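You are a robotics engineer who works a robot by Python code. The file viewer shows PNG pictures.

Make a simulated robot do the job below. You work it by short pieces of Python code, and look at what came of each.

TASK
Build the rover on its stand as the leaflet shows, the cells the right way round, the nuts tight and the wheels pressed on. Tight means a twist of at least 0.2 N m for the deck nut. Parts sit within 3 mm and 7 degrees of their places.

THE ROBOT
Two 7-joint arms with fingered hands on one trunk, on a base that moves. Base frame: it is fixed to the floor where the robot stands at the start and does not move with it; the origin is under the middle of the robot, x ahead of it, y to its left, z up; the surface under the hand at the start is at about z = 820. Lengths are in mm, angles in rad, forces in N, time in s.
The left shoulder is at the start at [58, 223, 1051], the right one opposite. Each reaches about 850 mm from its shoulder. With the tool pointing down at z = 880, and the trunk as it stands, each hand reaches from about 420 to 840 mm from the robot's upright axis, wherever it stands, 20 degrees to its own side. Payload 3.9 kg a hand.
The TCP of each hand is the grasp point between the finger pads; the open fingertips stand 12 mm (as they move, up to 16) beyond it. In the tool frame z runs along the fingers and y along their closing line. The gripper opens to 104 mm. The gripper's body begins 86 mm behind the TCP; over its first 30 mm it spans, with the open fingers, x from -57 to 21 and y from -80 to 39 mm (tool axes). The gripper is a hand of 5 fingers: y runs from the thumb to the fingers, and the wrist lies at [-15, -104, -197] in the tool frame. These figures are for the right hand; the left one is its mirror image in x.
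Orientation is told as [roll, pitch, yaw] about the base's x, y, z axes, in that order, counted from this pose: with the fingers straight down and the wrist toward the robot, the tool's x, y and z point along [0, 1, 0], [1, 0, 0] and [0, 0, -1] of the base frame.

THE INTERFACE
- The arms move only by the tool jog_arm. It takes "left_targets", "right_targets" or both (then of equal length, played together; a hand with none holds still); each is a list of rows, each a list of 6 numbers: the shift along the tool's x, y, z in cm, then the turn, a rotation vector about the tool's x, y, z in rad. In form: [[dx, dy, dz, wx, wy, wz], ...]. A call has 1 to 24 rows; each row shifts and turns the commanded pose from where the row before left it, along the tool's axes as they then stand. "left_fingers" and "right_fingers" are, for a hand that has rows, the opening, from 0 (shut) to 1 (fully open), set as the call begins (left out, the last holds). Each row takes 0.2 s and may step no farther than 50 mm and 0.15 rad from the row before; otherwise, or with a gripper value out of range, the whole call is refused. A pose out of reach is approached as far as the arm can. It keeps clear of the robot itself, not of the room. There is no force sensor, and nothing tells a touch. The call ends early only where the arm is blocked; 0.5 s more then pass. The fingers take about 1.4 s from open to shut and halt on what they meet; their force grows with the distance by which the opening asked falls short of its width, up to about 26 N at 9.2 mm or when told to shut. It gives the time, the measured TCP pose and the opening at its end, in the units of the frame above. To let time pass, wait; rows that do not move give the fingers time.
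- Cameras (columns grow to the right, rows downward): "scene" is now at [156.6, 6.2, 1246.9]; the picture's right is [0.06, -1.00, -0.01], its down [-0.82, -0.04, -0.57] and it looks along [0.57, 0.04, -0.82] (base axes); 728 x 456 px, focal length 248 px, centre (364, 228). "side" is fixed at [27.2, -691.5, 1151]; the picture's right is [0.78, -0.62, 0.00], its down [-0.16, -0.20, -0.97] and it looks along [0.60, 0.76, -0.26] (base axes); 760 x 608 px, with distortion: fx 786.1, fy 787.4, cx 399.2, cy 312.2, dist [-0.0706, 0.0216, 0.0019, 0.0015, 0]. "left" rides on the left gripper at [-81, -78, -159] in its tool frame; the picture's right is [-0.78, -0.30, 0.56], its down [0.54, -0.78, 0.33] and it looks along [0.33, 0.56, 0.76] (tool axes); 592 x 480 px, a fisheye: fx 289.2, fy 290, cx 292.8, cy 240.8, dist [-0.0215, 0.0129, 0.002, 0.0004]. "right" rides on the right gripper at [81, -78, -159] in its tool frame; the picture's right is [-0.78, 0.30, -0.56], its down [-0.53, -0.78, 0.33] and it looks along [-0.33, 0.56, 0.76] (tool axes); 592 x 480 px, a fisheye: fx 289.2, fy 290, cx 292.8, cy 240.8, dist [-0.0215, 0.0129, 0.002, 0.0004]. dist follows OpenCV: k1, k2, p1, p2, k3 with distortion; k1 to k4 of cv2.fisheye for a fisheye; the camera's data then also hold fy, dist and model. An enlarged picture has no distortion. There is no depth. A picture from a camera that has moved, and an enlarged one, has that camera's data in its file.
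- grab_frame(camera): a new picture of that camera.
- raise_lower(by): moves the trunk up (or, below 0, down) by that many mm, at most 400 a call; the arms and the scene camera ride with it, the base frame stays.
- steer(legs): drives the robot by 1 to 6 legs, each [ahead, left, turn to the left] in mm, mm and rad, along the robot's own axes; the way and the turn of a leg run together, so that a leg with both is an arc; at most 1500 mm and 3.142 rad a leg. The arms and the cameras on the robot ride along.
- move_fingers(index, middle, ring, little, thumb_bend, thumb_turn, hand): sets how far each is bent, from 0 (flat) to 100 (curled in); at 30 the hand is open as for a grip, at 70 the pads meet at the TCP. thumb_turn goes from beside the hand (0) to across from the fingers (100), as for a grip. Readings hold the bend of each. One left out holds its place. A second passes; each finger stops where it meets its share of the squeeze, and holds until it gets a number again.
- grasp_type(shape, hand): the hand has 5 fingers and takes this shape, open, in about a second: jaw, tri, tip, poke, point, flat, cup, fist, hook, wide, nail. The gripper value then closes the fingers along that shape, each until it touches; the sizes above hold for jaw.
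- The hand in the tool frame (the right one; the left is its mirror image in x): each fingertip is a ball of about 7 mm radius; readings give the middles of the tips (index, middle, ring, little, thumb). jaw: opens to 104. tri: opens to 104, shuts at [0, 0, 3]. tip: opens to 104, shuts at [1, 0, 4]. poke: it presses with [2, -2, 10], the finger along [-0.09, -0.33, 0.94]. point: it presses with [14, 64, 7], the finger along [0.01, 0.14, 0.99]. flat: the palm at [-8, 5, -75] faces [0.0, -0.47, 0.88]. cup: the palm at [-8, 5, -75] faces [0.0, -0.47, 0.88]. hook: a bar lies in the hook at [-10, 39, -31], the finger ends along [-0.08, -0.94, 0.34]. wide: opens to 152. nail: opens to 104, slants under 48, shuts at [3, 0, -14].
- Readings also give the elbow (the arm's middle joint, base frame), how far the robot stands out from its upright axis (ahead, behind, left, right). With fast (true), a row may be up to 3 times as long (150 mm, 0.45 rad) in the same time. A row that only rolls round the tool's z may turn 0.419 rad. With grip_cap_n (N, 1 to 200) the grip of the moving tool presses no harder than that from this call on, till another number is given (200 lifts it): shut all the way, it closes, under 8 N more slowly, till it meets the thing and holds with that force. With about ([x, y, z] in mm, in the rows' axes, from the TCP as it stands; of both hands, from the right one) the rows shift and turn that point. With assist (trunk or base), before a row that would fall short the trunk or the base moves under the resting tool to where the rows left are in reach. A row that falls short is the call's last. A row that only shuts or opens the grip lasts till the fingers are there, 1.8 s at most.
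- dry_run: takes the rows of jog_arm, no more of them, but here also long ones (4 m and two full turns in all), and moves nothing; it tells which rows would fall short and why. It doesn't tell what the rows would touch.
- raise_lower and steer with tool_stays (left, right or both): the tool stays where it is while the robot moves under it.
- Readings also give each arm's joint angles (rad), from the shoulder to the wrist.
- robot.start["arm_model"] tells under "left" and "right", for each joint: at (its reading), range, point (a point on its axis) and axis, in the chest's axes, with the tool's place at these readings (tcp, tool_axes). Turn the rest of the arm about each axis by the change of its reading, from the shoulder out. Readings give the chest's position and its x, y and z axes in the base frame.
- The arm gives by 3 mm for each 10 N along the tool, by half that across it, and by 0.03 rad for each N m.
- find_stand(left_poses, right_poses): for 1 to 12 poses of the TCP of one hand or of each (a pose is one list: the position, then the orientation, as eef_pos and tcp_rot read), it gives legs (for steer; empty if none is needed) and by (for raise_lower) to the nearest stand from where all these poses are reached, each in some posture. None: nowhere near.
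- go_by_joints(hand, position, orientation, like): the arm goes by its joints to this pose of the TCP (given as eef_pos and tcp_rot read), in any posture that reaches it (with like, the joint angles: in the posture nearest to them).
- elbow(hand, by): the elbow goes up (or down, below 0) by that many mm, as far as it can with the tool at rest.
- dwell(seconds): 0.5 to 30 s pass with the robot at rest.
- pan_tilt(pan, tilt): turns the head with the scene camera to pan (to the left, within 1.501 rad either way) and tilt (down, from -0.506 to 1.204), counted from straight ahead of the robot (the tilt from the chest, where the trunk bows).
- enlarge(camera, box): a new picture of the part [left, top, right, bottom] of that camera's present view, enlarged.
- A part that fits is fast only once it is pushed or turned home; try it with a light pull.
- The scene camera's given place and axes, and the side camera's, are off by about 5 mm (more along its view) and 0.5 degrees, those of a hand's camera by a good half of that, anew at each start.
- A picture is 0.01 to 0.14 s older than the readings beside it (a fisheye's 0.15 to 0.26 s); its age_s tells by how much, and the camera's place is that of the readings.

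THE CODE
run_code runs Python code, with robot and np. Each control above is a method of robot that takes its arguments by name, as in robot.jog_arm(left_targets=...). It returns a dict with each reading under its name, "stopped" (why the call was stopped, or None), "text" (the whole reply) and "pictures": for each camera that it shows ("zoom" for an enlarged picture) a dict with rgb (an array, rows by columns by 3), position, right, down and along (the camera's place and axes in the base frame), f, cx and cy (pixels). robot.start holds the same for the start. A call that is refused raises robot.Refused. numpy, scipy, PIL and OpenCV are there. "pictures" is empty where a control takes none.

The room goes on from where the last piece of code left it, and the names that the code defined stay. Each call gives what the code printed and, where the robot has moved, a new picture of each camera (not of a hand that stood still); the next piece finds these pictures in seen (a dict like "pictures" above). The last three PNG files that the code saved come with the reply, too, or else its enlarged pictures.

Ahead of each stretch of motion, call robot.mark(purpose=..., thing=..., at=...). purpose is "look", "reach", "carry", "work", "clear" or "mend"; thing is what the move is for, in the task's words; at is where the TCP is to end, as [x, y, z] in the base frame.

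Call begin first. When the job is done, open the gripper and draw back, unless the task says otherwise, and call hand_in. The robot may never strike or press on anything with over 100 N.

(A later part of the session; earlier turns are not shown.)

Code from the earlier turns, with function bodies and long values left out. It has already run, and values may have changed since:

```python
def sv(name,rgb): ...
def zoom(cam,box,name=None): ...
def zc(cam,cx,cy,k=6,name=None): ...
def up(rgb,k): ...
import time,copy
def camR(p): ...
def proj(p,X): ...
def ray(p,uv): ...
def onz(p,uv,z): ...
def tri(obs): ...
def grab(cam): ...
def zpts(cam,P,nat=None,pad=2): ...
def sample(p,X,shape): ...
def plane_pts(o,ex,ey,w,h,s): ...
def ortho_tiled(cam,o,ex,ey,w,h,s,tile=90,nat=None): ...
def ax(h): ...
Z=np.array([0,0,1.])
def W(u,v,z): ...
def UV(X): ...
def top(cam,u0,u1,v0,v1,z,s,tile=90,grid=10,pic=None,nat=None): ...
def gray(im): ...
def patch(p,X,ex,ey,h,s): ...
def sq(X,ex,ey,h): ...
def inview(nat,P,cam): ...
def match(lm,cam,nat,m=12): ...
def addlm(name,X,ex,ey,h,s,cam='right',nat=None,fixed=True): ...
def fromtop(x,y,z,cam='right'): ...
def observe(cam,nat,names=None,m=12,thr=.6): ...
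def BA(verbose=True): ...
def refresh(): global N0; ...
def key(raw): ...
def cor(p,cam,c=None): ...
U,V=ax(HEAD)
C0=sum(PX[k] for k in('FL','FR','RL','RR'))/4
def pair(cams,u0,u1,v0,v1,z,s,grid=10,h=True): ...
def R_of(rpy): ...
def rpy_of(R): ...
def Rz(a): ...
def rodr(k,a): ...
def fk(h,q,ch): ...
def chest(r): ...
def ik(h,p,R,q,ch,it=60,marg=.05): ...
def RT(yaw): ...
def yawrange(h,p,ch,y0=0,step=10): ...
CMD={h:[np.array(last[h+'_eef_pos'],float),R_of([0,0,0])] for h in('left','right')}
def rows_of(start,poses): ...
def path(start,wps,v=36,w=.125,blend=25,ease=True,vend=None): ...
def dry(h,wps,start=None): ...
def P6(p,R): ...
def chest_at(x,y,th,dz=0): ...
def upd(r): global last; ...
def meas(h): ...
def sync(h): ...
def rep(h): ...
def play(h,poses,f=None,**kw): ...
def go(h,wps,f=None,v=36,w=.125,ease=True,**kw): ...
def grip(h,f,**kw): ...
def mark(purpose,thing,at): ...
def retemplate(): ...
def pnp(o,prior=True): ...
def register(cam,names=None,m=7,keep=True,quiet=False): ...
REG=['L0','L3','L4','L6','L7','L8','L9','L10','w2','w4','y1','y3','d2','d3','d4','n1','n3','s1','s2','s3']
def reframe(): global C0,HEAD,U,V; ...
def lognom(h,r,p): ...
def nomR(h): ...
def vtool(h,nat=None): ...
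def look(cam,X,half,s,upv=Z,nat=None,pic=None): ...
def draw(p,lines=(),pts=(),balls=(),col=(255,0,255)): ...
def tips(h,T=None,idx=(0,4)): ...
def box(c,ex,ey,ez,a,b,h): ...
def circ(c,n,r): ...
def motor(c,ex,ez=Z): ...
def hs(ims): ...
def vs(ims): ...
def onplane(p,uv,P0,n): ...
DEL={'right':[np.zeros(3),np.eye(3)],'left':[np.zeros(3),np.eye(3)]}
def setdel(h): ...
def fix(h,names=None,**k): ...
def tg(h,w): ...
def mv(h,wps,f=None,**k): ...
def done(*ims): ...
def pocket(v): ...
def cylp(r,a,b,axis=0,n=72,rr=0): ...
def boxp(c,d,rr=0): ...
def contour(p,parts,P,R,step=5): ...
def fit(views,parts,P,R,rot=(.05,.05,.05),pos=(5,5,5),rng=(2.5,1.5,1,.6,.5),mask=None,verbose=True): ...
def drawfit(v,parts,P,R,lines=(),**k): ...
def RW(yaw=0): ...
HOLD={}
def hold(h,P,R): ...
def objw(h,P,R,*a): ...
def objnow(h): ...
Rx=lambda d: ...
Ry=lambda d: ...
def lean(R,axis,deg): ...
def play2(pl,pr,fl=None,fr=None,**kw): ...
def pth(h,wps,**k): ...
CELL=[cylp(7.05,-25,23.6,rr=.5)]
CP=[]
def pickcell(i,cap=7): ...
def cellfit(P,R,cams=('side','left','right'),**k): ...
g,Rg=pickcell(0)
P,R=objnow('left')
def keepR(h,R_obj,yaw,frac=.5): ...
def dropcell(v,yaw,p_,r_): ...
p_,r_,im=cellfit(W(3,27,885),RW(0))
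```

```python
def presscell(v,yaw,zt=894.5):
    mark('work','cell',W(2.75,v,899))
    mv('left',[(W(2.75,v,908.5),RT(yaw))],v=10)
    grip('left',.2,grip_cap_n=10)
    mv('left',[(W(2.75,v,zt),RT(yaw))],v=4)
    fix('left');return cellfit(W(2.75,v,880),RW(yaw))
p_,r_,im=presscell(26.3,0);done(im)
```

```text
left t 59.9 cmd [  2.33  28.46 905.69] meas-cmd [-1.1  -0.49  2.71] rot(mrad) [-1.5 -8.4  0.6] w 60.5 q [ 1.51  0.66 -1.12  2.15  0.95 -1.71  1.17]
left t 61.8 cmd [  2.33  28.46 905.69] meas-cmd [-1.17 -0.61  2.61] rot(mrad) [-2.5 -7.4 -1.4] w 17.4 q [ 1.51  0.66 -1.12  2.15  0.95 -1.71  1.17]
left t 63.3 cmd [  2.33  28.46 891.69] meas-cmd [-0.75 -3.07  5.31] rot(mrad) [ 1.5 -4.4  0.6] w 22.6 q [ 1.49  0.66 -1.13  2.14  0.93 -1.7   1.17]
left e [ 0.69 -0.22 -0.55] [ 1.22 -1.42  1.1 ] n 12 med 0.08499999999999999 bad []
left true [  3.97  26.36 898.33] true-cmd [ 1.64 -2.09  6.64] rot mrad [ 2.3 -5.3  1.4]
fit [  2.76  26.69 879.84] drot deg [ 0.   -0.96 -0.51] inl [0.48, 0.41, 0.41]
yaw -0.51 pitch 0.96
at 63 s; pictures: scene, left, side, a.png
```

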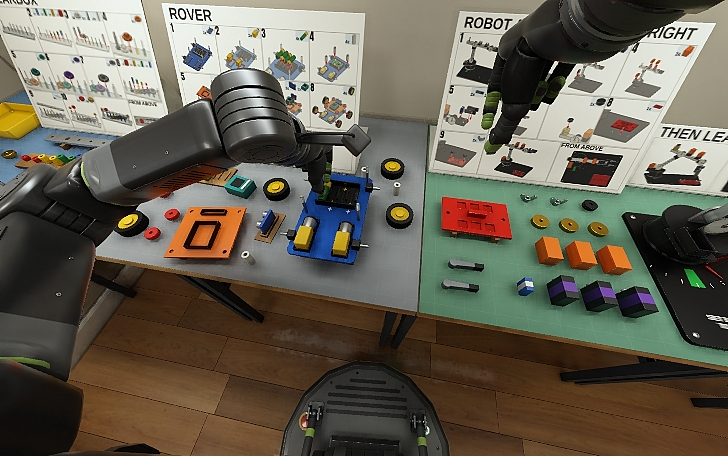

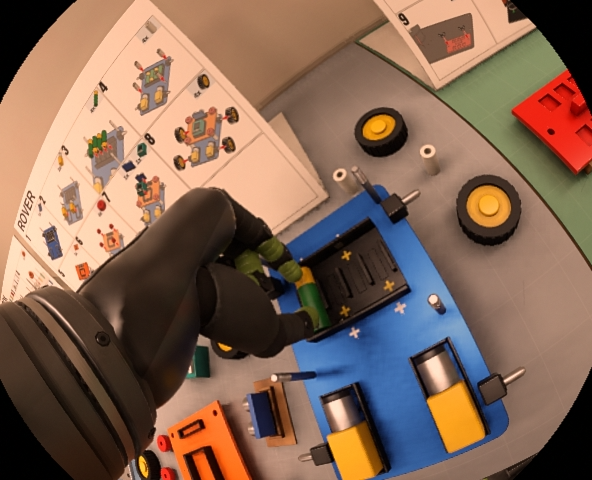

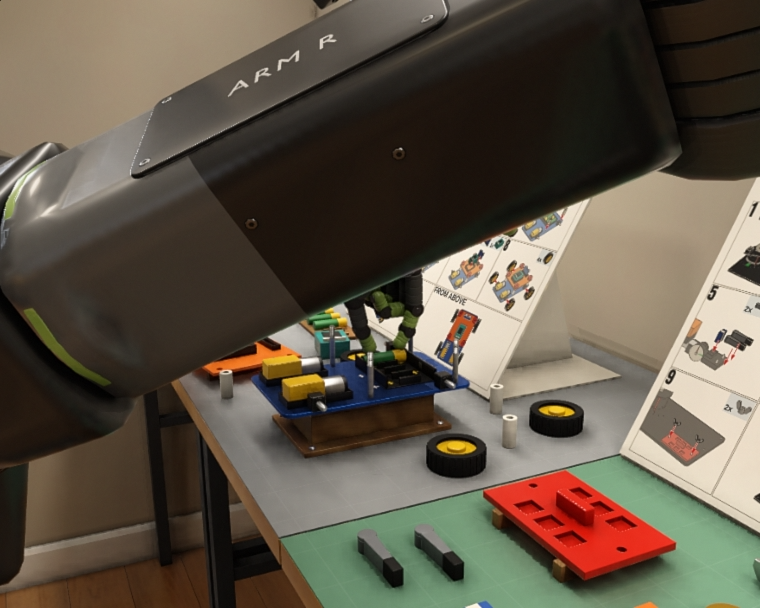

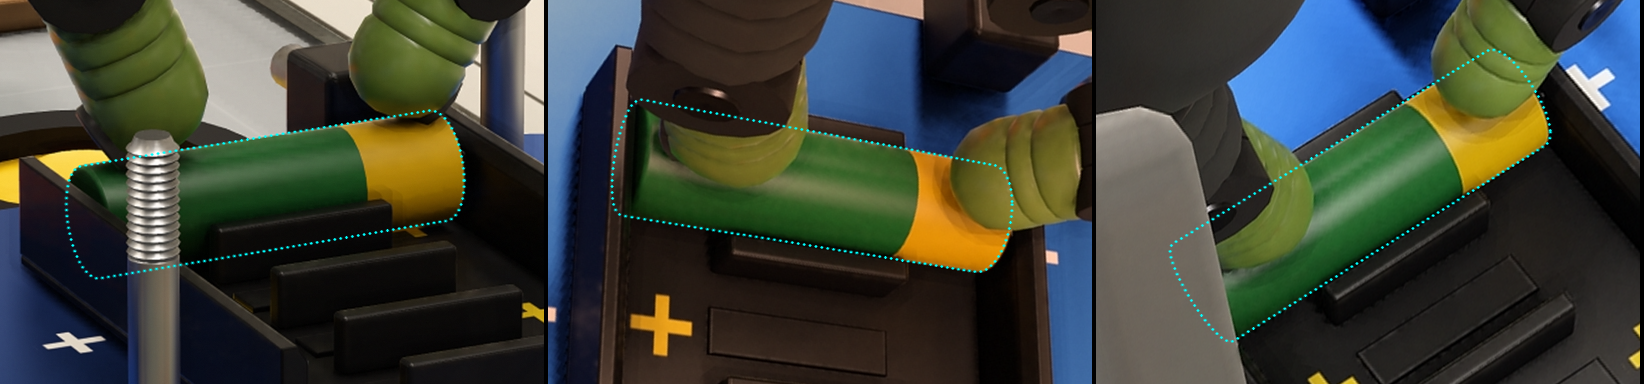

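```python
DTRAY=[2.0*U-.3*V+1.4*Z,np.eye(3)]
def tocell(i,yaw0=0):
    p_=CP[i][0];mark('reach','cell',p_+7*Z);c=UV(CMD['left'][0]);DEL['left']=copy.deepcopy(DTRAY)
    wp=[(W(c[0],c[1],925),RT(yaw0),20),(W(5,c[1]+25,955),RT(yaw0*.92)),(W(30,p_@V-C0@V-40,935),RT(-2.5+yaw0*.1)),(p_+.7*U+62*Z,RT(-2.5)),(p_+.7*U+32*Z,RT(-2.5),22)]
    if yaw0: wp.insert(2,(W(15,170,960),RT(yaw0*.5)))
    mv('left',wp,f=.6,w=.14);fix('left')
tocell(1)
p_,r_,im=cellfit(W(2.75,26.3,880),RW(0),cams=('side','right'))
g=CP[1][0]
print(dry('left',[(g+7*Z,RT(-2.5)),(g+40*Z,RT(-2.5)),(W(35,270,935),RT(-20)),(W(15,170,960),RT(-90)),(W(3,40,955),RT(-165)),(W(3,8.5,935),RT(-179.9)),(W(3,8.5,895),RT(-179.9)),(W(3,-27,935),RT(-179.9)),(W(3,-27,893),RT(-179.9))]))
done(im)
```

```text
left t 67.3 cmd [ 55.96 327.22 864.02] meas-cmd [-1.51 -4.03  2.18] rot(mrad) [ 3.  -1.1  3.8] w 61.4 q [ 1.28  1.18 -0.94  1.66  1.25 -1.16  0.27]
left e [-1.44  0.85 -0.04] [ 0.09 -0.35  0.45] n 7 med 0.03 bad []
left true [ 56.02 325.91 866.54] true-cmd [ 0.06 -1.32  2.52] rot mrad [ 1.9 -2.   4.5]
fit [  1.97  25.05 880.57] drot deg [ 0.   -0.66 -0.5 ] inl [0.51, 0.64]
yaw -0.5 pitch 0.66
every row is in reach
left fingertips at the last pose, as now bent (base frame): [[467.0, -95.0, 889.0], [506.0, -112.0, 940.0], [506.0, -129.0, 948.0], [506.0, -140.0, 955.0], [544.0, -111.0, 890.0]]
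at 67 s; pictures: scene, left, side, a.png
```

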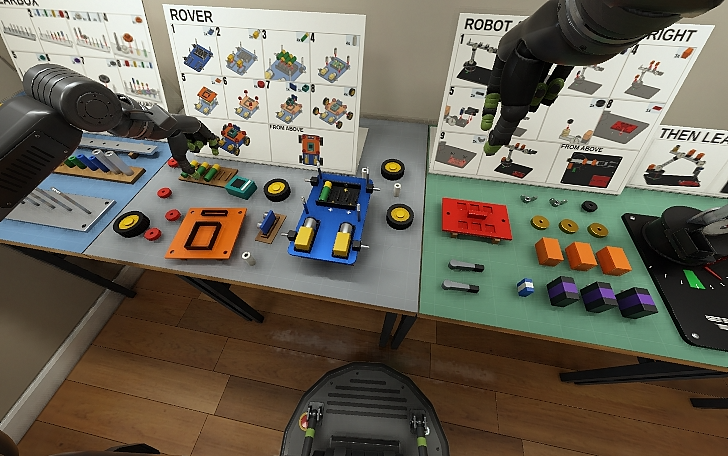

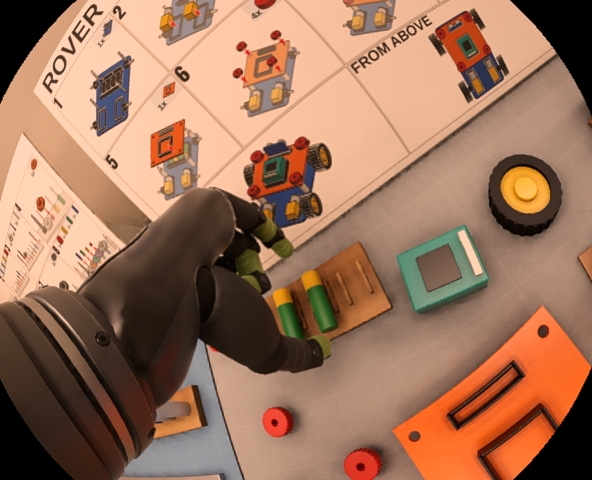

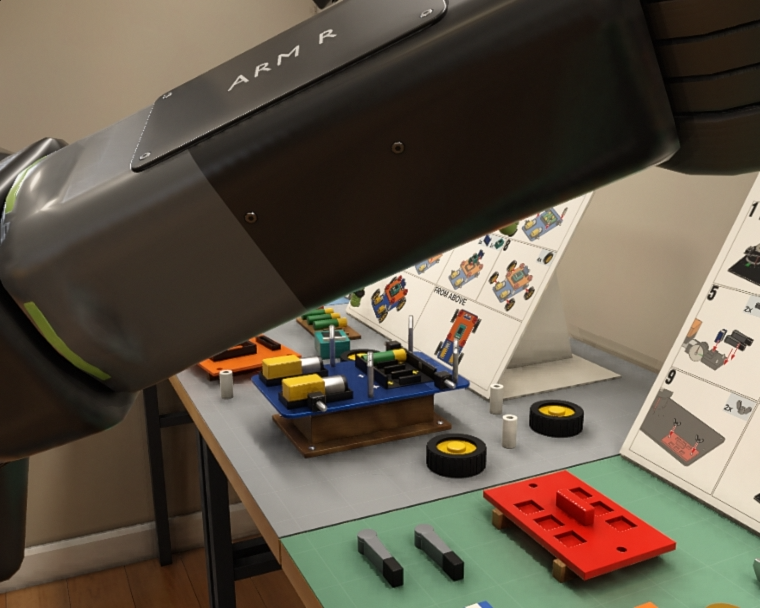

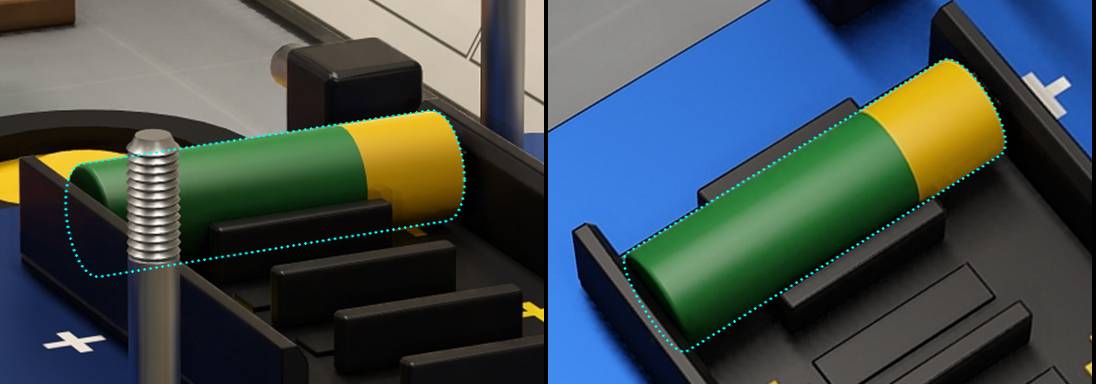

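```python
def carrycell(i,v,yaw):
    g,Rg=pickcell(i);HOLD['left']=(HOLD['left'][0]+[0,0,2],HOLD['left'][1])
    mark('carry','cell',W(3,v,898));c=UV(g)
    if yaw: wp=[(g+25*Z,Rg,12),(W(45,c[1]-15,900),RT(-8)),(W(30,c[1]-70,945),RT(-40)),(W(10,150,960),RT(-110)),(W(3,v+20,952),RT(-172)),objw('left',W(2.75,v,928),RW(-179.99),20),objw('left',W(2.75,v,897),RW(-179.99),14)]
    else: wp=[(g+25*Z,Rg,12),(W(35,c[1]-50,925),RT(-2)),(W(5,110,955),RT(0)),objw('left',W(2.75,v,940),RW()),objw('left',W(2.75,v,897),RW(),16)]
    DEL['left']=[.0*U-1.9*V+2.2*Z,np.eye(3)]
    mv('left',wp,w=.14)
    fix('left');register('right',['L7','L9','w2','w4','y3','s1','s2'],keep=False);P,R=objnow('left');print('expected',UV(P))
    return cellfit(P,R,rng=(4,2.5,1.5,1,.6,.5))
if 'y1' in REG: REG.remove('y1')
p_,r_,im=carrycell(1,8.5,-180);done(im)
```

```text
left t 68.5 cmd [ 57.9  328.21 837.69] meas-cmd [-1.42 -2.53  1.51] rot(mrad) [ 4.8 -4.2  0.3] w 61.4 q [ 1.23  1.18 -0.95  1.64  1.24 -1.09  0.26]
left t 70.0 cmd [ 57.9  328.21 837.69] meas-cmd [-1.38 -2.73  1.91] rot(mrad) [ 4.7 -5.2  0.3] w 43.2 q [ 1.23  1.18 -0.95  1.65  1.24 -1.09  0.26]
left t 77.8 cmd [  2.05  10.4  903.6 ] meas-cmd [-2.17 -0.83  0.5 ] rot(mrad) [ 2.  -0.5  4.6] w 43.5 q [ 1.94  0.24 -1.77  1.16  2.29 -1.96 -2.28]
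left e [-0.67  0.48 -0.3 ] [-0.77  2.47 -0.5 ] n 6 med 0.045 bad []
left true [  2.07   7.75 904.99] true-cmd [ 0.02 -2.65  1.39] rot mrad [ 3.3 -1.2  3.5]
right e [ 0.43 -0.97  1.21] [ 0.29 -0.7   0.63] n 4 med 0.05 bad []
expected [  2.78   7.78 896.19]
fit [  2.69   8.13 896.66] drot deg [-0.    3.89 -0.2 ] inl [0.7, 0.75, 0.09]
yaw 179.99 pitch -3.95
at 78 s; pictures: scene, left, side, a.png
```

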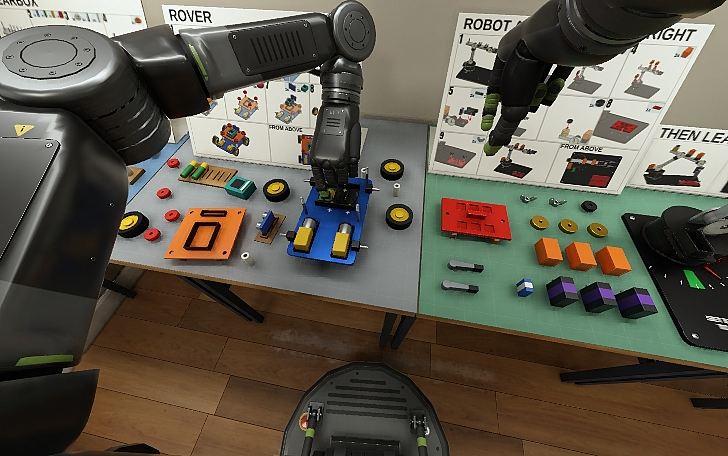

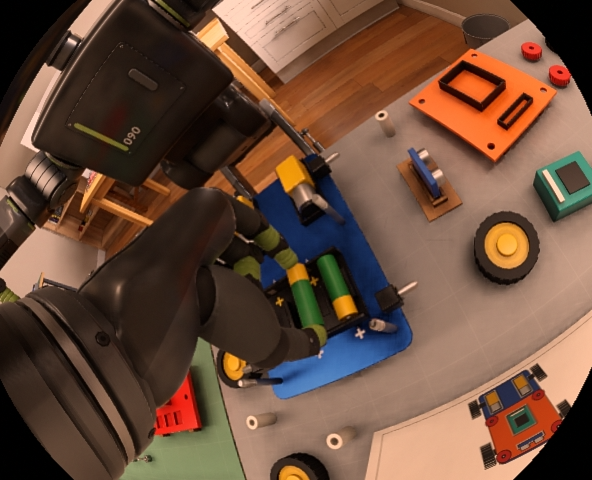

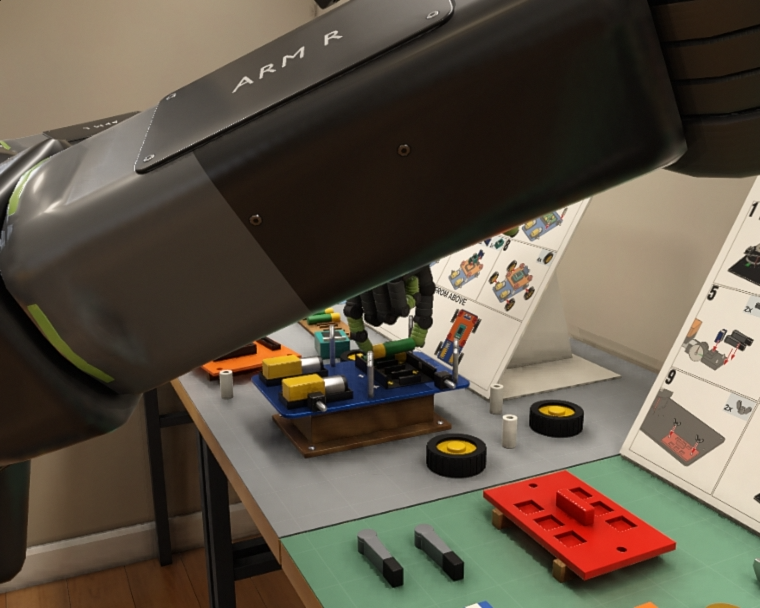

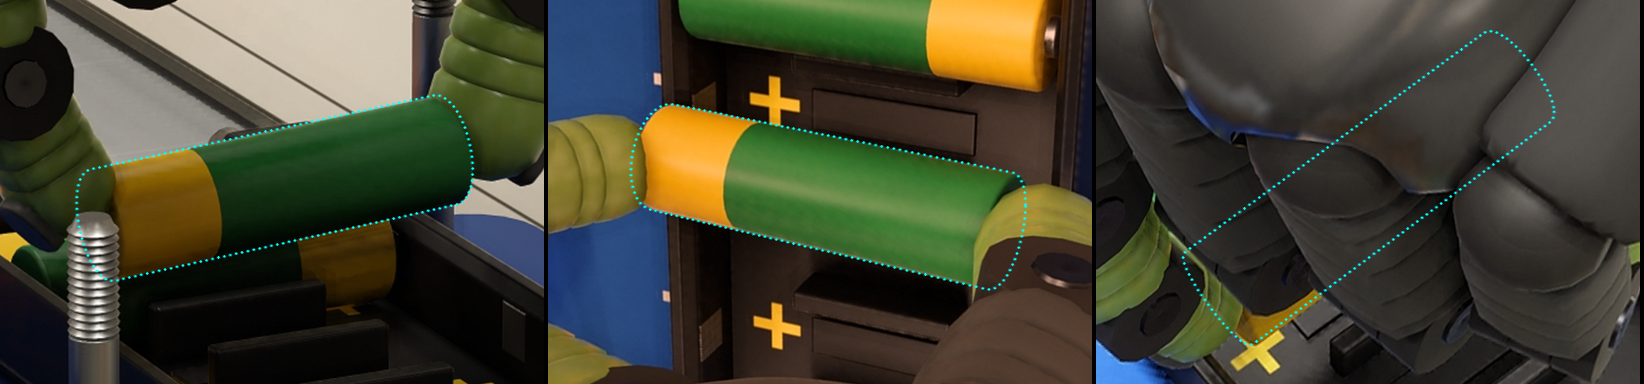

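```python
def dropcell(v,yaw,p_,r_):
    hold('left',p_,r_);Rg=keepR('left',r_,yaw,.55);zt=898.0-HOLD['left'][0][2]
    mv('left',[objw('left',W(2.75,v,min(max(zt+3.5,893),UV(p_)[2])),Rg,2.5),objw('left',W(2.75,v,zt),Rg,2.5)],w=.03)
    grip('left',.57)
    fix('left');return cellfit(W(2.75,v,885.8),RW(yaw),cams=('side','left'))
p_,r_,im=dropcell(8.5,-180,p_,r_);done(im)
```

```text
in tool [-0.35 -0.6   8.33]
left t 79.0 cmd [  2.43  10.77 896.63] meas-cmd [-1.48 -1.89  1.17] rot(mrad) [-0.1 -4.4  4.6] w 43.5 q [ 1.92  0.22 -1.77  1.12  2.29 -1.99 -2.29]
left t 80.5 cmd [  2.43  10.77 896.63] meas-cmd [-1.48 -1.89  1.37] rot(mrad) [-0.1 -6.4  4.6] w 60.5 q [ 1.92  0.22 -1.77  1.12  2.29 -1.99 -2.29]
left e [ 1.06 -0.02  0.58] [-1.08  2.36 -0.9 ] n 5 med 0.04 bad []
left true [  3.     8.17 899.14] true-cmd [ 0.57 -2.6   2.51] rot mrad [-0.8 -6.   4.3]
fit [  4.82   8.66 886.63] drot deg [-0.    2.79 -4.09] inl [0.34, 0.74]
yaw 175.91 pitch -2.79
at 81 s; pictures: scene, left, side, a.png
```

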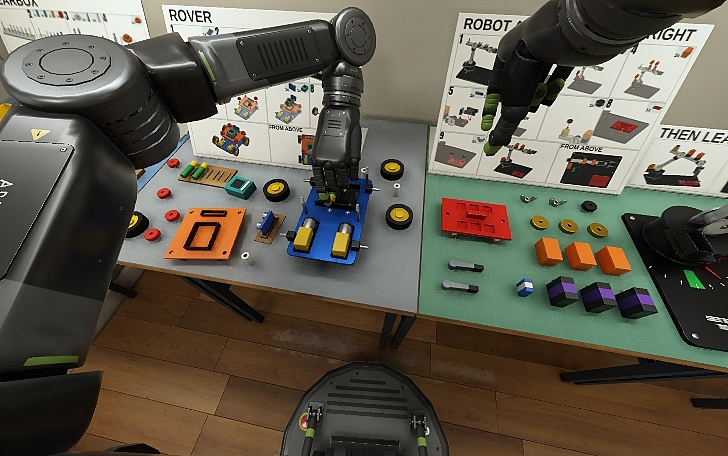

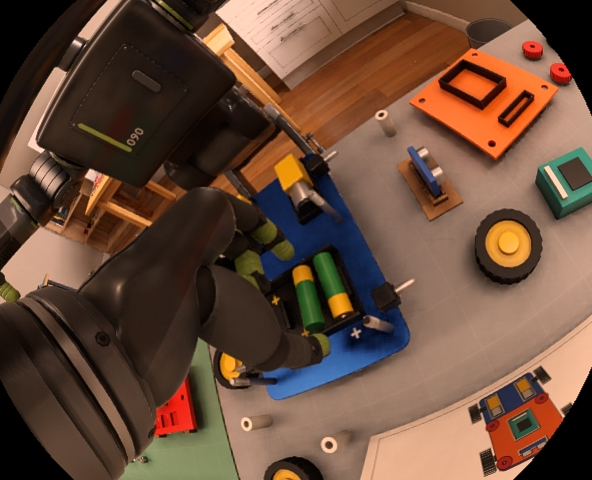

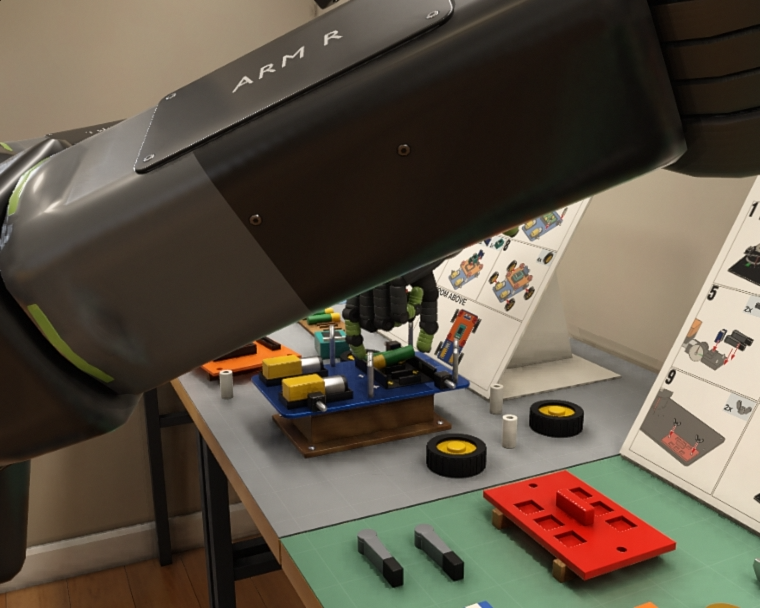

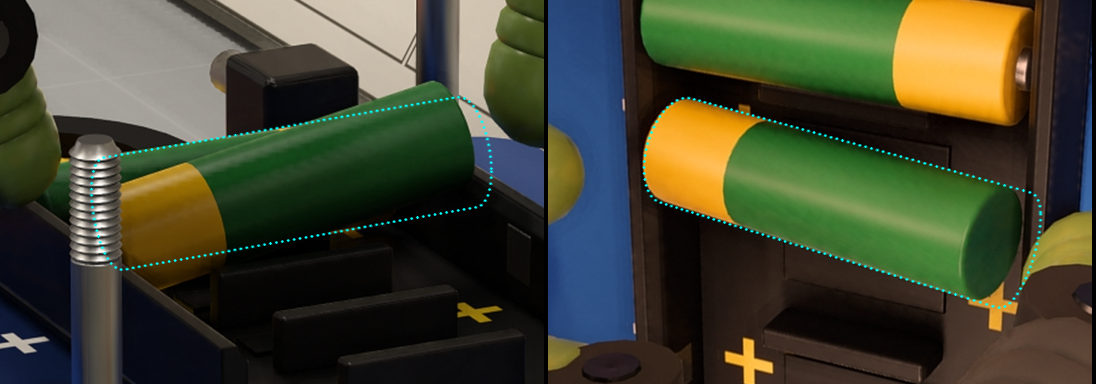

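```python
p_,r_,im=cellfit(W(3.3,8.5,885.8),RW(180)@Ry(11),cams=('side','left'))
print('minus bottom',UV(p_+r_@[-25,0,-7]),'minus top',UV(p_+r_@[-25,0,7]),'plus top',UV(p_+r_@[23.6,0,7]),'nub',UV(p_+r_@[25,0,2.7]),'plus bottom',UV(p_+r_@[23.6,0,-7]))
done(im)
```

```text
fit [  2.82   8.47 885.82] drot deg [-0.   -0.97 -0.37] inl [0.53, 0.97]
yaw 179.62 pitch -10.03
minus bottom [ 28.66   8.31 883.28] minus top [ 26.22   8.31 897.07] plus top [-21.64   8.62 888.6 ] nub [-22.27   8.63 884.13] plus bottom [-19.2    8.62 874.82]
at 81 s; pictures: a.png
```

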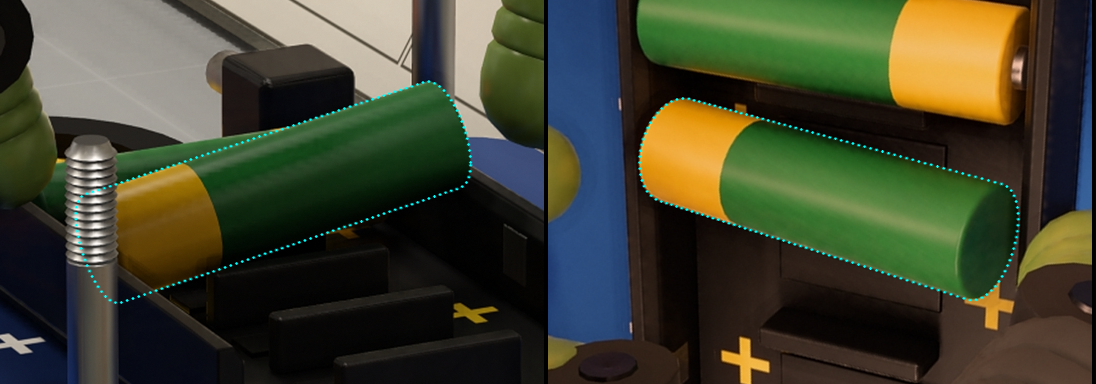

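```python
def presscell(v,yaw,zup=908.5,du=0,zt=894.5):
    mark('work','cell',W(2.75,v,899))
    mv('left',[(W(2.75,v,zup),RT(yaw))],v=10)
    grip('left',.2,grip_cap_n=10)
    mv('left',[(W(2.75+du,v,903),RT(yaw),3),(W(2.75+du,v,zt),RT(yaw),4)])
    fix('left');return cellfit(W(2.75,v,880),RW(yaw),cams=('side','left'))
p_,r_,im=presscell(8.5,-180,zup=911.5,du=-1);done(im)
```

```text
left t 81.8 cmd [  2.18  11.1  908.99] meas-cmd [-0.77 -2.94 -0.49] rot(mrad) [ 6.2 -1.   5.9] w 60.5 q [ 1.95  0.23 -1.78  1.14  2.3  -1.97 -2.28]
left t 83.4 cmd [  2.18  11.1  908.99] meas-cmd [-0.77 -2.94 -0.49] rot(mrad) [5.2 1.  4.9] w 19.9 q [ 1.95  0.23 -1.78  1.14  2.3  -1.98 -2.28]
left t 85.3 cmd [  1.18  11.1  891.99] meas-cmd [-0.63 -1.8   5.11] rot(mrad) [ 6.2 -4.   3.9] w 19.9 q [ 1.93  0.23 -1.78  1.15  2.28 -1.96 -2.29]
left e [-0.94 -0.67  0.2 ] [-1.18  2.66  0.58] n 6 med 0.05 bad []
left true [  2.31   8.3  898.37] true-cmd [ 1.13 -2.8   6.38] rot mrad [ 5.6 -5.1  6. ]
fit [  2.66   8.59 879.71] drot deg [-0.   -0.35 -0.3 ] inl [0.48, 0.49]
yaw 179.7 pitch 0.35
at 85 s; pictures: scene, left, side, a.png
```

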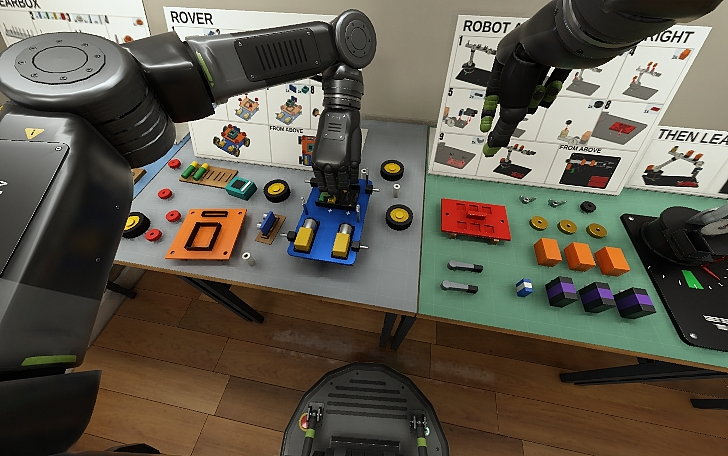

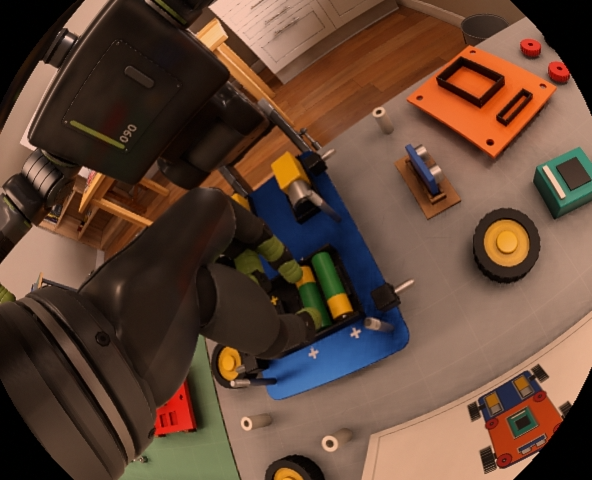

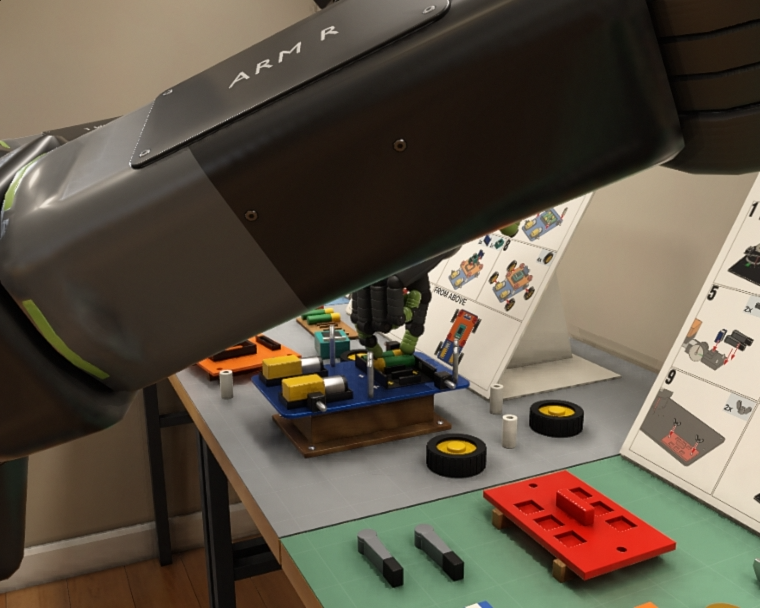

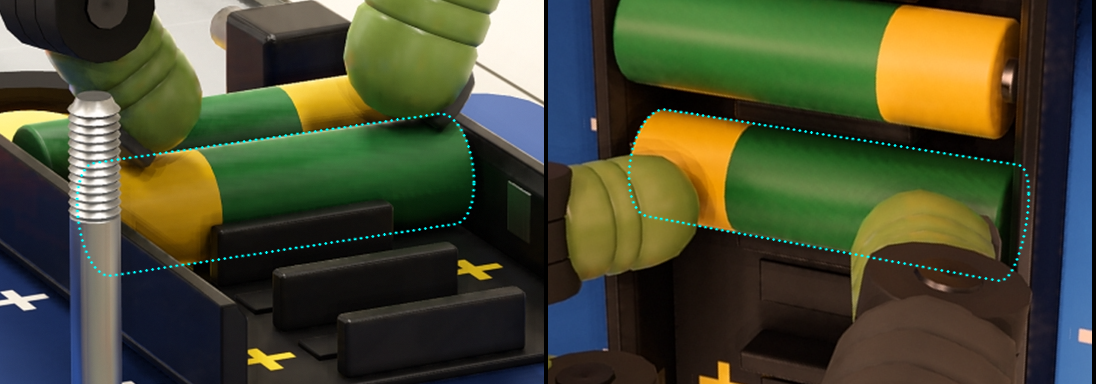

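```python
DTRAY=[.3*U-1.3*V+2.3*Z,np.eye(3)]
tocell(2,-180)
vw=[look(k,CP[2][0],(32,22),9,upv=(V if k=='left' else Z)) for k in('left','side')]
CP[2]=fit(vw,CELL,*CP[2],rot=(.001,.002,.01),pos=(1,1,.2),rng=(1.5,1,.6))
p_,r_,im=carrycell(2,-9.3,0);done(im)
```

```text
left t 92.8 cmd [ 58.85 358.12 863.2 ] meas-cmd [-0.58 -1.37 -0.4 ] rot(mrad) [-0.1 -3.   1.8] w 62.3 q [ 2.21  1.2  -2.15  1.56  1.61 -0.79  0.2 ]
left e [ 0.11  1.27 -0.53] [-0.12 -0.1   0.83] n 6 med 0.065 bad []
left true [ 58.97 358.13 863.39] true-cmd [0.12 0.01 0.19] rot mrad [-1.  -2.5  0.9]
fit [ 58.47 356.99 833.79] drot deg [ 0.    0.07 -0.02] inl [0.95, 0.7]
left t 93.9 cmd [ 59.06 356.95 840.41] meas-cmd [-0.49 -1.56  0.59] rot(mrad) [-1.2 -5.5  2.7] w 62.3 q [ 2.16  1.21 -2.16  1.57  1.59 -0.74  0.22]
left t 95.4 cmd [ 59.06 356.95 840.41] meas-cmd [-1.63 -1.5   1.29] rot(mrad) [-1.3 -7.5  2.7] w 44.0 q [ 2.16  1.21 -2.16  1.57  1.59 -0.74  0.22]
left t 100.3 cmd [  3.44  -7.4  903.6 ] meas-cmd [ 1.23 -1.03  1.5 ] rot(mrad) [-1.  -0.2 -0.2] w 42.9 q [ 2.28  0.54 -1.99  2.1   1.24 -1.15  1.55]
left e [-0.18  0.78  0.14] [ 1.16 -2.27  0.12] n 10 med 0.07500000000000001 bad []
left true [  6.44  -8.98 905.41] true-cmd [ 3.   -1.58  1.81] rot mrad [-0.5  1.6 -1.1]
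right e [-0.42 -1.08  0.65] [ 0.68 -1.    0.02] n 5 med 0.04 bad []
expected [  5.74  -8.99 896.61]
fit [  5.2   -9.26 896.72] drot deg [-0.    2.44 -0.14] inl [0.7, 0.61, 0.73]
yaw -0.21 pitch -2.54
at 100 s; pictures: scene, left, side, a.png
```

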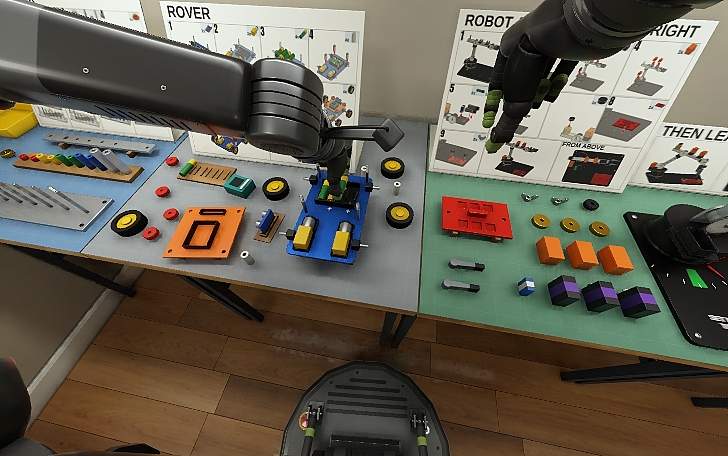

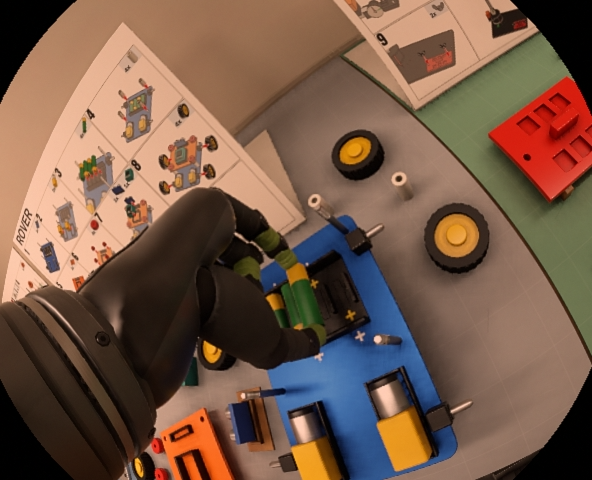

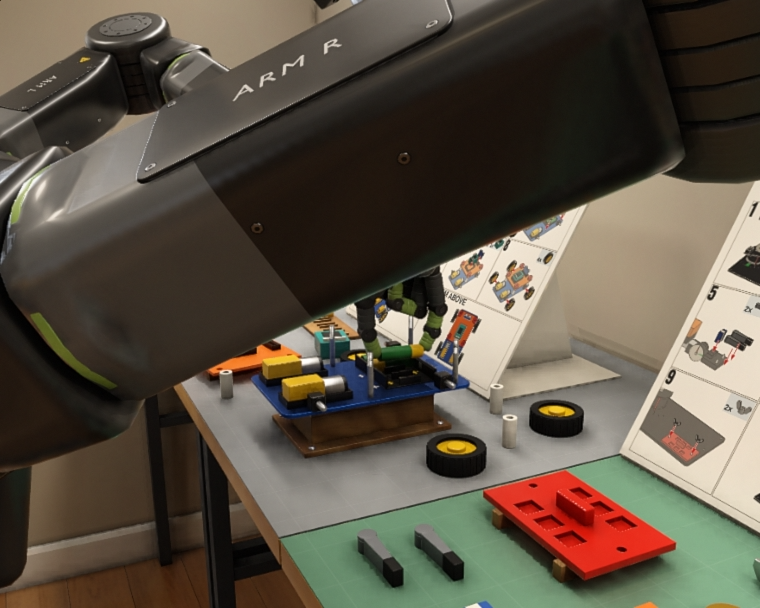

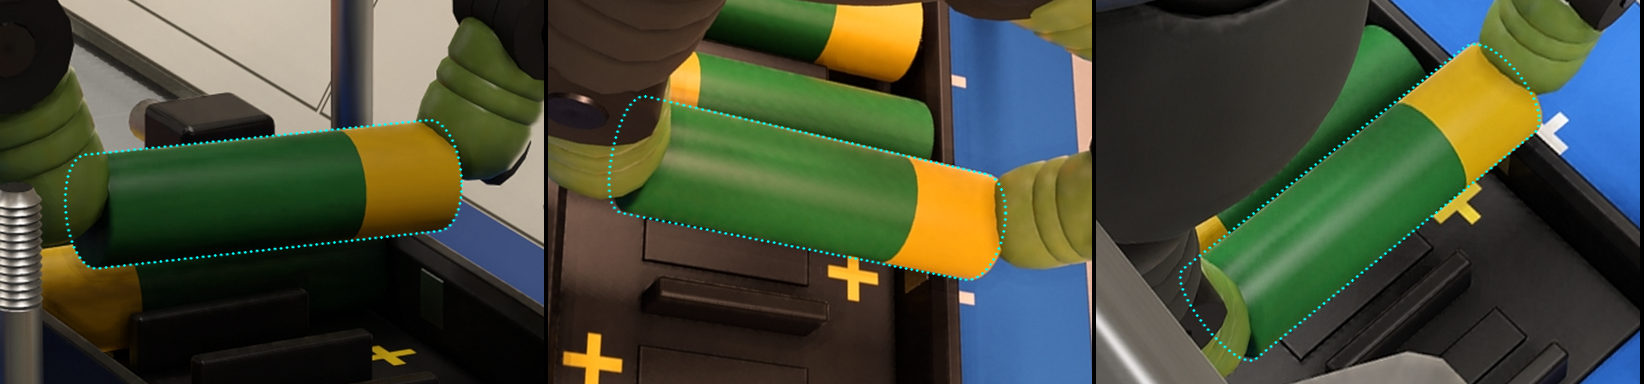

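```python
def dropcell(v,yaw,p_,r_):
    hold('left',p_,r_);Rg=keepR('left',r_,yaw,.55);zt=897.3-HOLD['left'][0][2];u=2.75+.4*np.cos(np.radians(yaw))
    mv('left',[objw('left',W(u,v,min(max(zt+3.5,893),UV(p_)[2])),Rg,2.5),objw('left',W(u,v,zt),Rg,2.5)],w=.03)
    grip('left',.57)
    fix('left');return cellfit(W(2.75,v,885.8),RW(yaw),cams=('side','left'))
def presscell(v,yaw,zup=908.5,du=0,zt=894.5):
    mark('work','cell',W(2.75,v,899))
    mv('left',[(W(2.75,v,zup),RT(yaw))],v=10)
    grip('left',.15,grip_cap_n=10)
    mv('left',[(W(2.75+du,v,903),RT(yaw),3),(W(2.75+du,v,zt),RT(yaw),4)])
    fix('left');return cellfit(W(2.75,v,880),RW(yaw),cams=('side','left'))
p_,r_,im=dropcell(-9.3,0,p_,r_);done(im)
```

```text
in tool [-0.27 -1.24  8.68]
left t 101.6 cmd [  1.18  -7.44 895.52] meas-cmd [-0.22 -2.71  1.18] rot(mrad) [ 4.1 -2.8  4.3] w 42.9 q [ 2.27  0.53 -2.    2.13  1.17 -1.16  1.62]
left t 103.2 cmd [  1.18  -7.44 895.52] meas-cmd [-0.32 -2.73  1.28] rot(mrad) [ 4.1 -2.8  4.3] w 60.1 q [ 2.27  0.53 -2.    2.13  1.17 -1.16  1.62]
left e [ 0.21 -1.03 -1.57] [ 0.65 -2.18  1.19] n 8 med 0.05 bad []
left true [  3.35 -10.42 896.81] true-cmd [ 2.18 -2.99  1.29] rot mrad [ 5.  -2.1  4.4]
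fit [  2.72  -9.5  886.08] drot deg [-0.    3.03 -1.14] inl [0.6, 0.9]
yaw -1.14 pitch -3.03
at 103 s; pictures: scene, left, side, a.png
```

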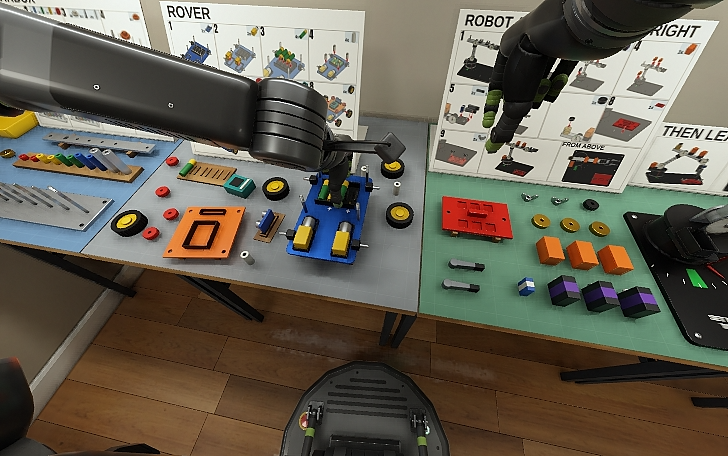

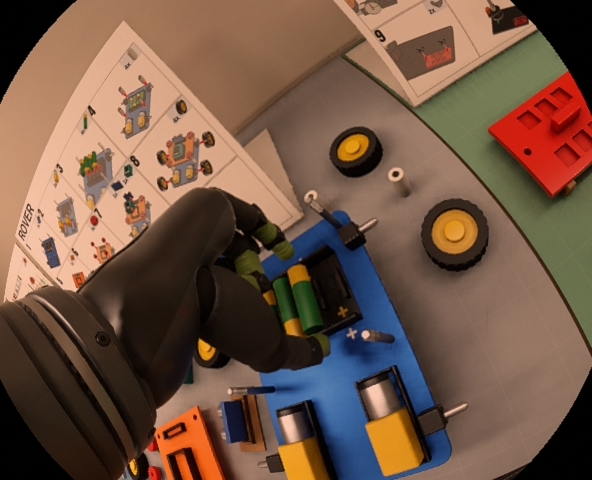

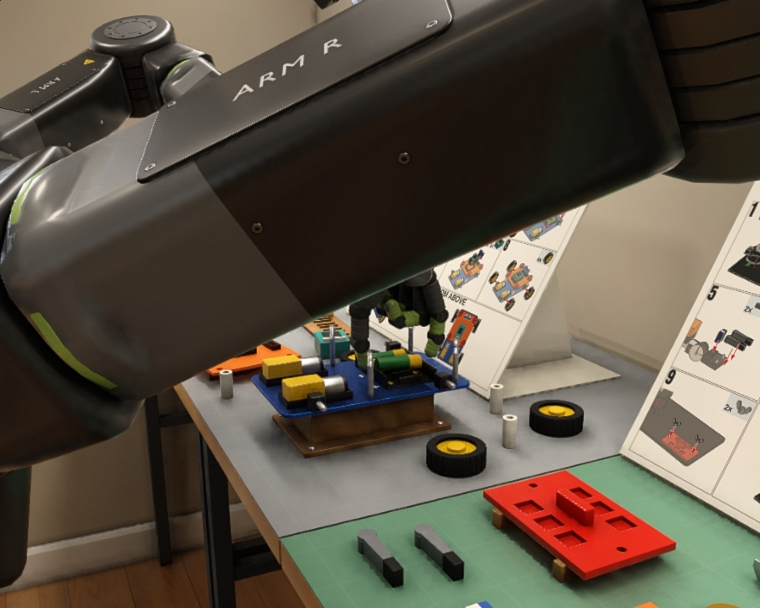

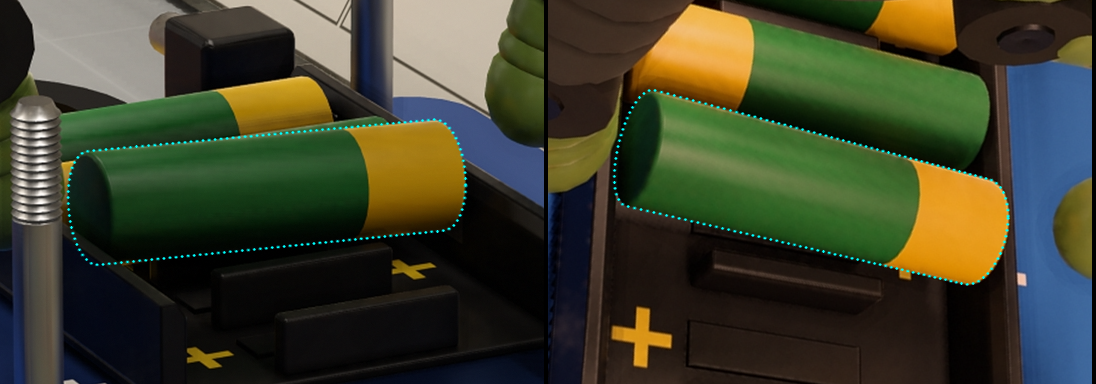

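```python
p_,r_,im=presscell(-9.3,0,zup=909.5);done(im)
```

```text
left t 104.2 cmd [  0.57  -6.31 908.21] meas-cmd [ 0.47 -3.3   0.29] rot(mrad) [ 1.  -6.1  3.6] w 60.2 q [ 2.29  0.54 -1.99  2.11  1.24 -1.15  1.56]
left t 105.9 cmd [  0.57  -6.31 908.21] meas-cmd [ 0.37 -3.32  0.09] rot(mrad) [ 3.  -6.1  1.6] w 14.6 q [ 2.29  0.54 -1.99  2.11  1.24 -1.15  1.56]
left t 107.4 cmd [  0.57  -6.31 893.21] meas-cmd [ 0.13 -4.09  3.29] rot(mrad) [ 0.9 -9.1 -0.4] w 14.3 q [ 2.27  0.54 -2.    2.12  1.2  -1.14  1.58]
left e [-3.34  0.39 -0.25] [ 0.8  -1.17  0.29] n 9 med 0.06 bad []
left true [  2.52  -9.76 898.56] true-cmd [ 1.95 -3.45  5.35] rot mrad [ 1.3 -8.7  2. ]
fit [  2.76  -8.62 879.83] drot deg [ 0.   -0.95 -2.36] inl [0.47, 0.41]
yaw -2.36 pitch 0.95
at 107 s; pictures: scene, left, side, a.png
```

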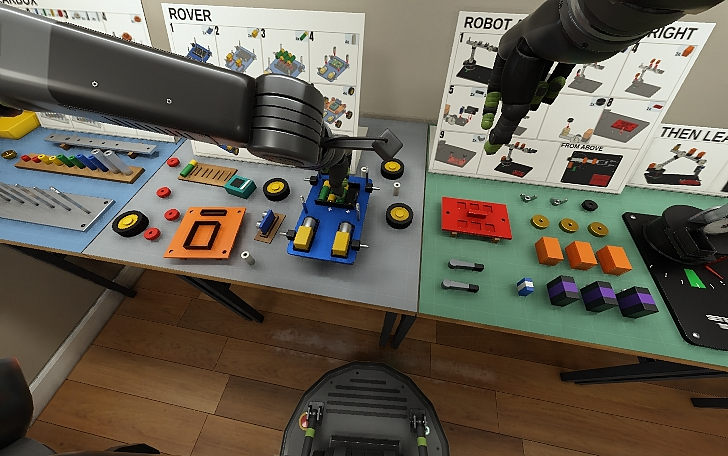

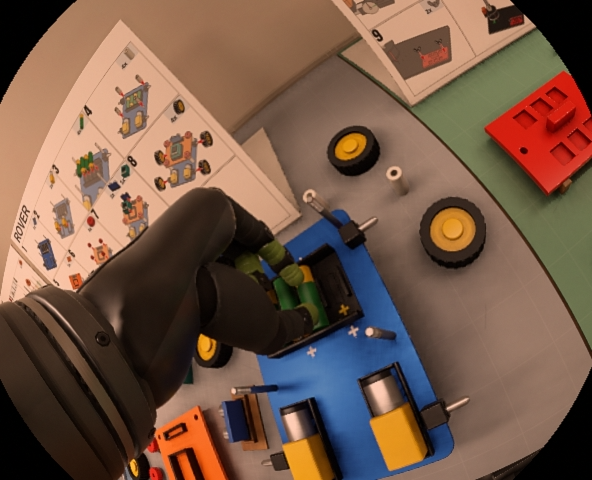

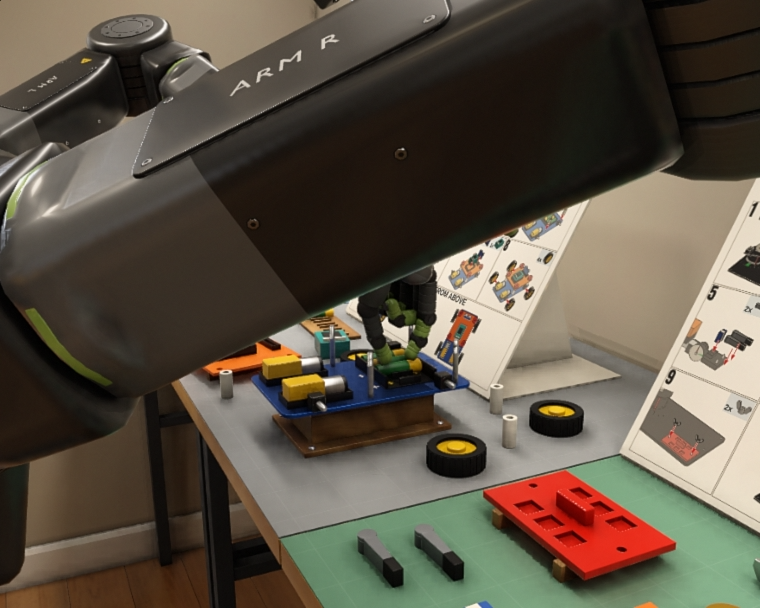

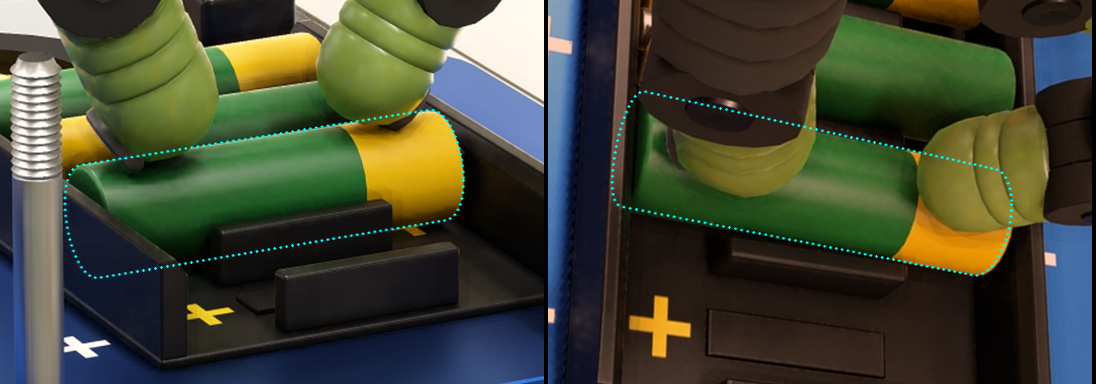

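```python
if 'y3' in REG: REG.remove('y3')
DTRAY=[.1*U-.5*V+.6*Z,np.eye(3)]
tocell(3,0)
vw=[look(k,CP[3][0],(32,22),9,upv=(V if k=='left' else Z)) for k in('left','side')]
CP[3]=fit(vw,CELL,*CP[3],rot=(.001,.002,.01),pos=(1,1,.2),rng=(1.5,1,.6))
g,Rg=pickcell(3);HOLD['left']=(HOLD['left'][0]+[0,0,2],HOLD['left'][1])
mark('carry','cell',W(3,-27,898))
mv('left',[(g+25*Z,Rg,12),(W(50,385,905),RT(-15)),(W(35,368,960),RT(-85))],w=.14)
fix('left')
done(look('left',W(230,450,830),(110,110),4)['rgb'])
```

```text
left t 111.9 cmd [ 60.55 387.62 864.72] meas-cmd [-0.91 -3.05  0.58] rot(mrad) [-1.1 -3.   0.8] w 60.7 q [ 2.15  1.22 -2.09  1.48  1.68 -0.81  0.07]
left e [-0.54  0.83 -0.17] [-1.85  0.31  1.48] n 4 med 0.025 bad []
left true [ 60.28 387.7  864.79] true-cmd [-0.27  0.08  0.07] rot mrad [-1.2 -1.   0.1]
fit [ 59.75 386.9  833.97] drot deg [0.   0.05 0.11] inl [0.94, 0.52]
left t 113.0 cmd [ 60.72 386.78 840.7 ] meas-cmd [-2.09 -2.74 -0.3 ] rot(mrad) [-2.3 -4.  -1.1] w 60.7 q [ 2.1   1.22 -2.11  1.47  1.67 -0.75  0.08]
left t 115.1 cmd [ 60.72 386.78 840.7 ] meas-cmd [-2.07 -2.33  0.2 ] rot(mrad) [-2.4 -6.  -1.1] w 43.5 q [ 2.1   1.22 -2.11  1.47  1.67 -0.74  0.07]
left t 118.5 cmd [ 35.27 367.92 959.93] meas-cmd [-2.38 -3.03 -0.63] rot(mrad) [-0.9 -4.   0.8] w 43.8 q [ 2.    0.85 -1.78  0.65  2.33 -1.82 -1.68]
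left e [ 1.56 -1.15 -0.55] [-1.06  0.46 -0.26] n 13 med 0.06 bad []
left true [ 34.68 366.67 960.95] true-cmd [-0.59 -1.25  1.01] rot mrad [ 0.5 -3.6 -1.3]
at 118 s; pictures: scene, left, side, a.png
```

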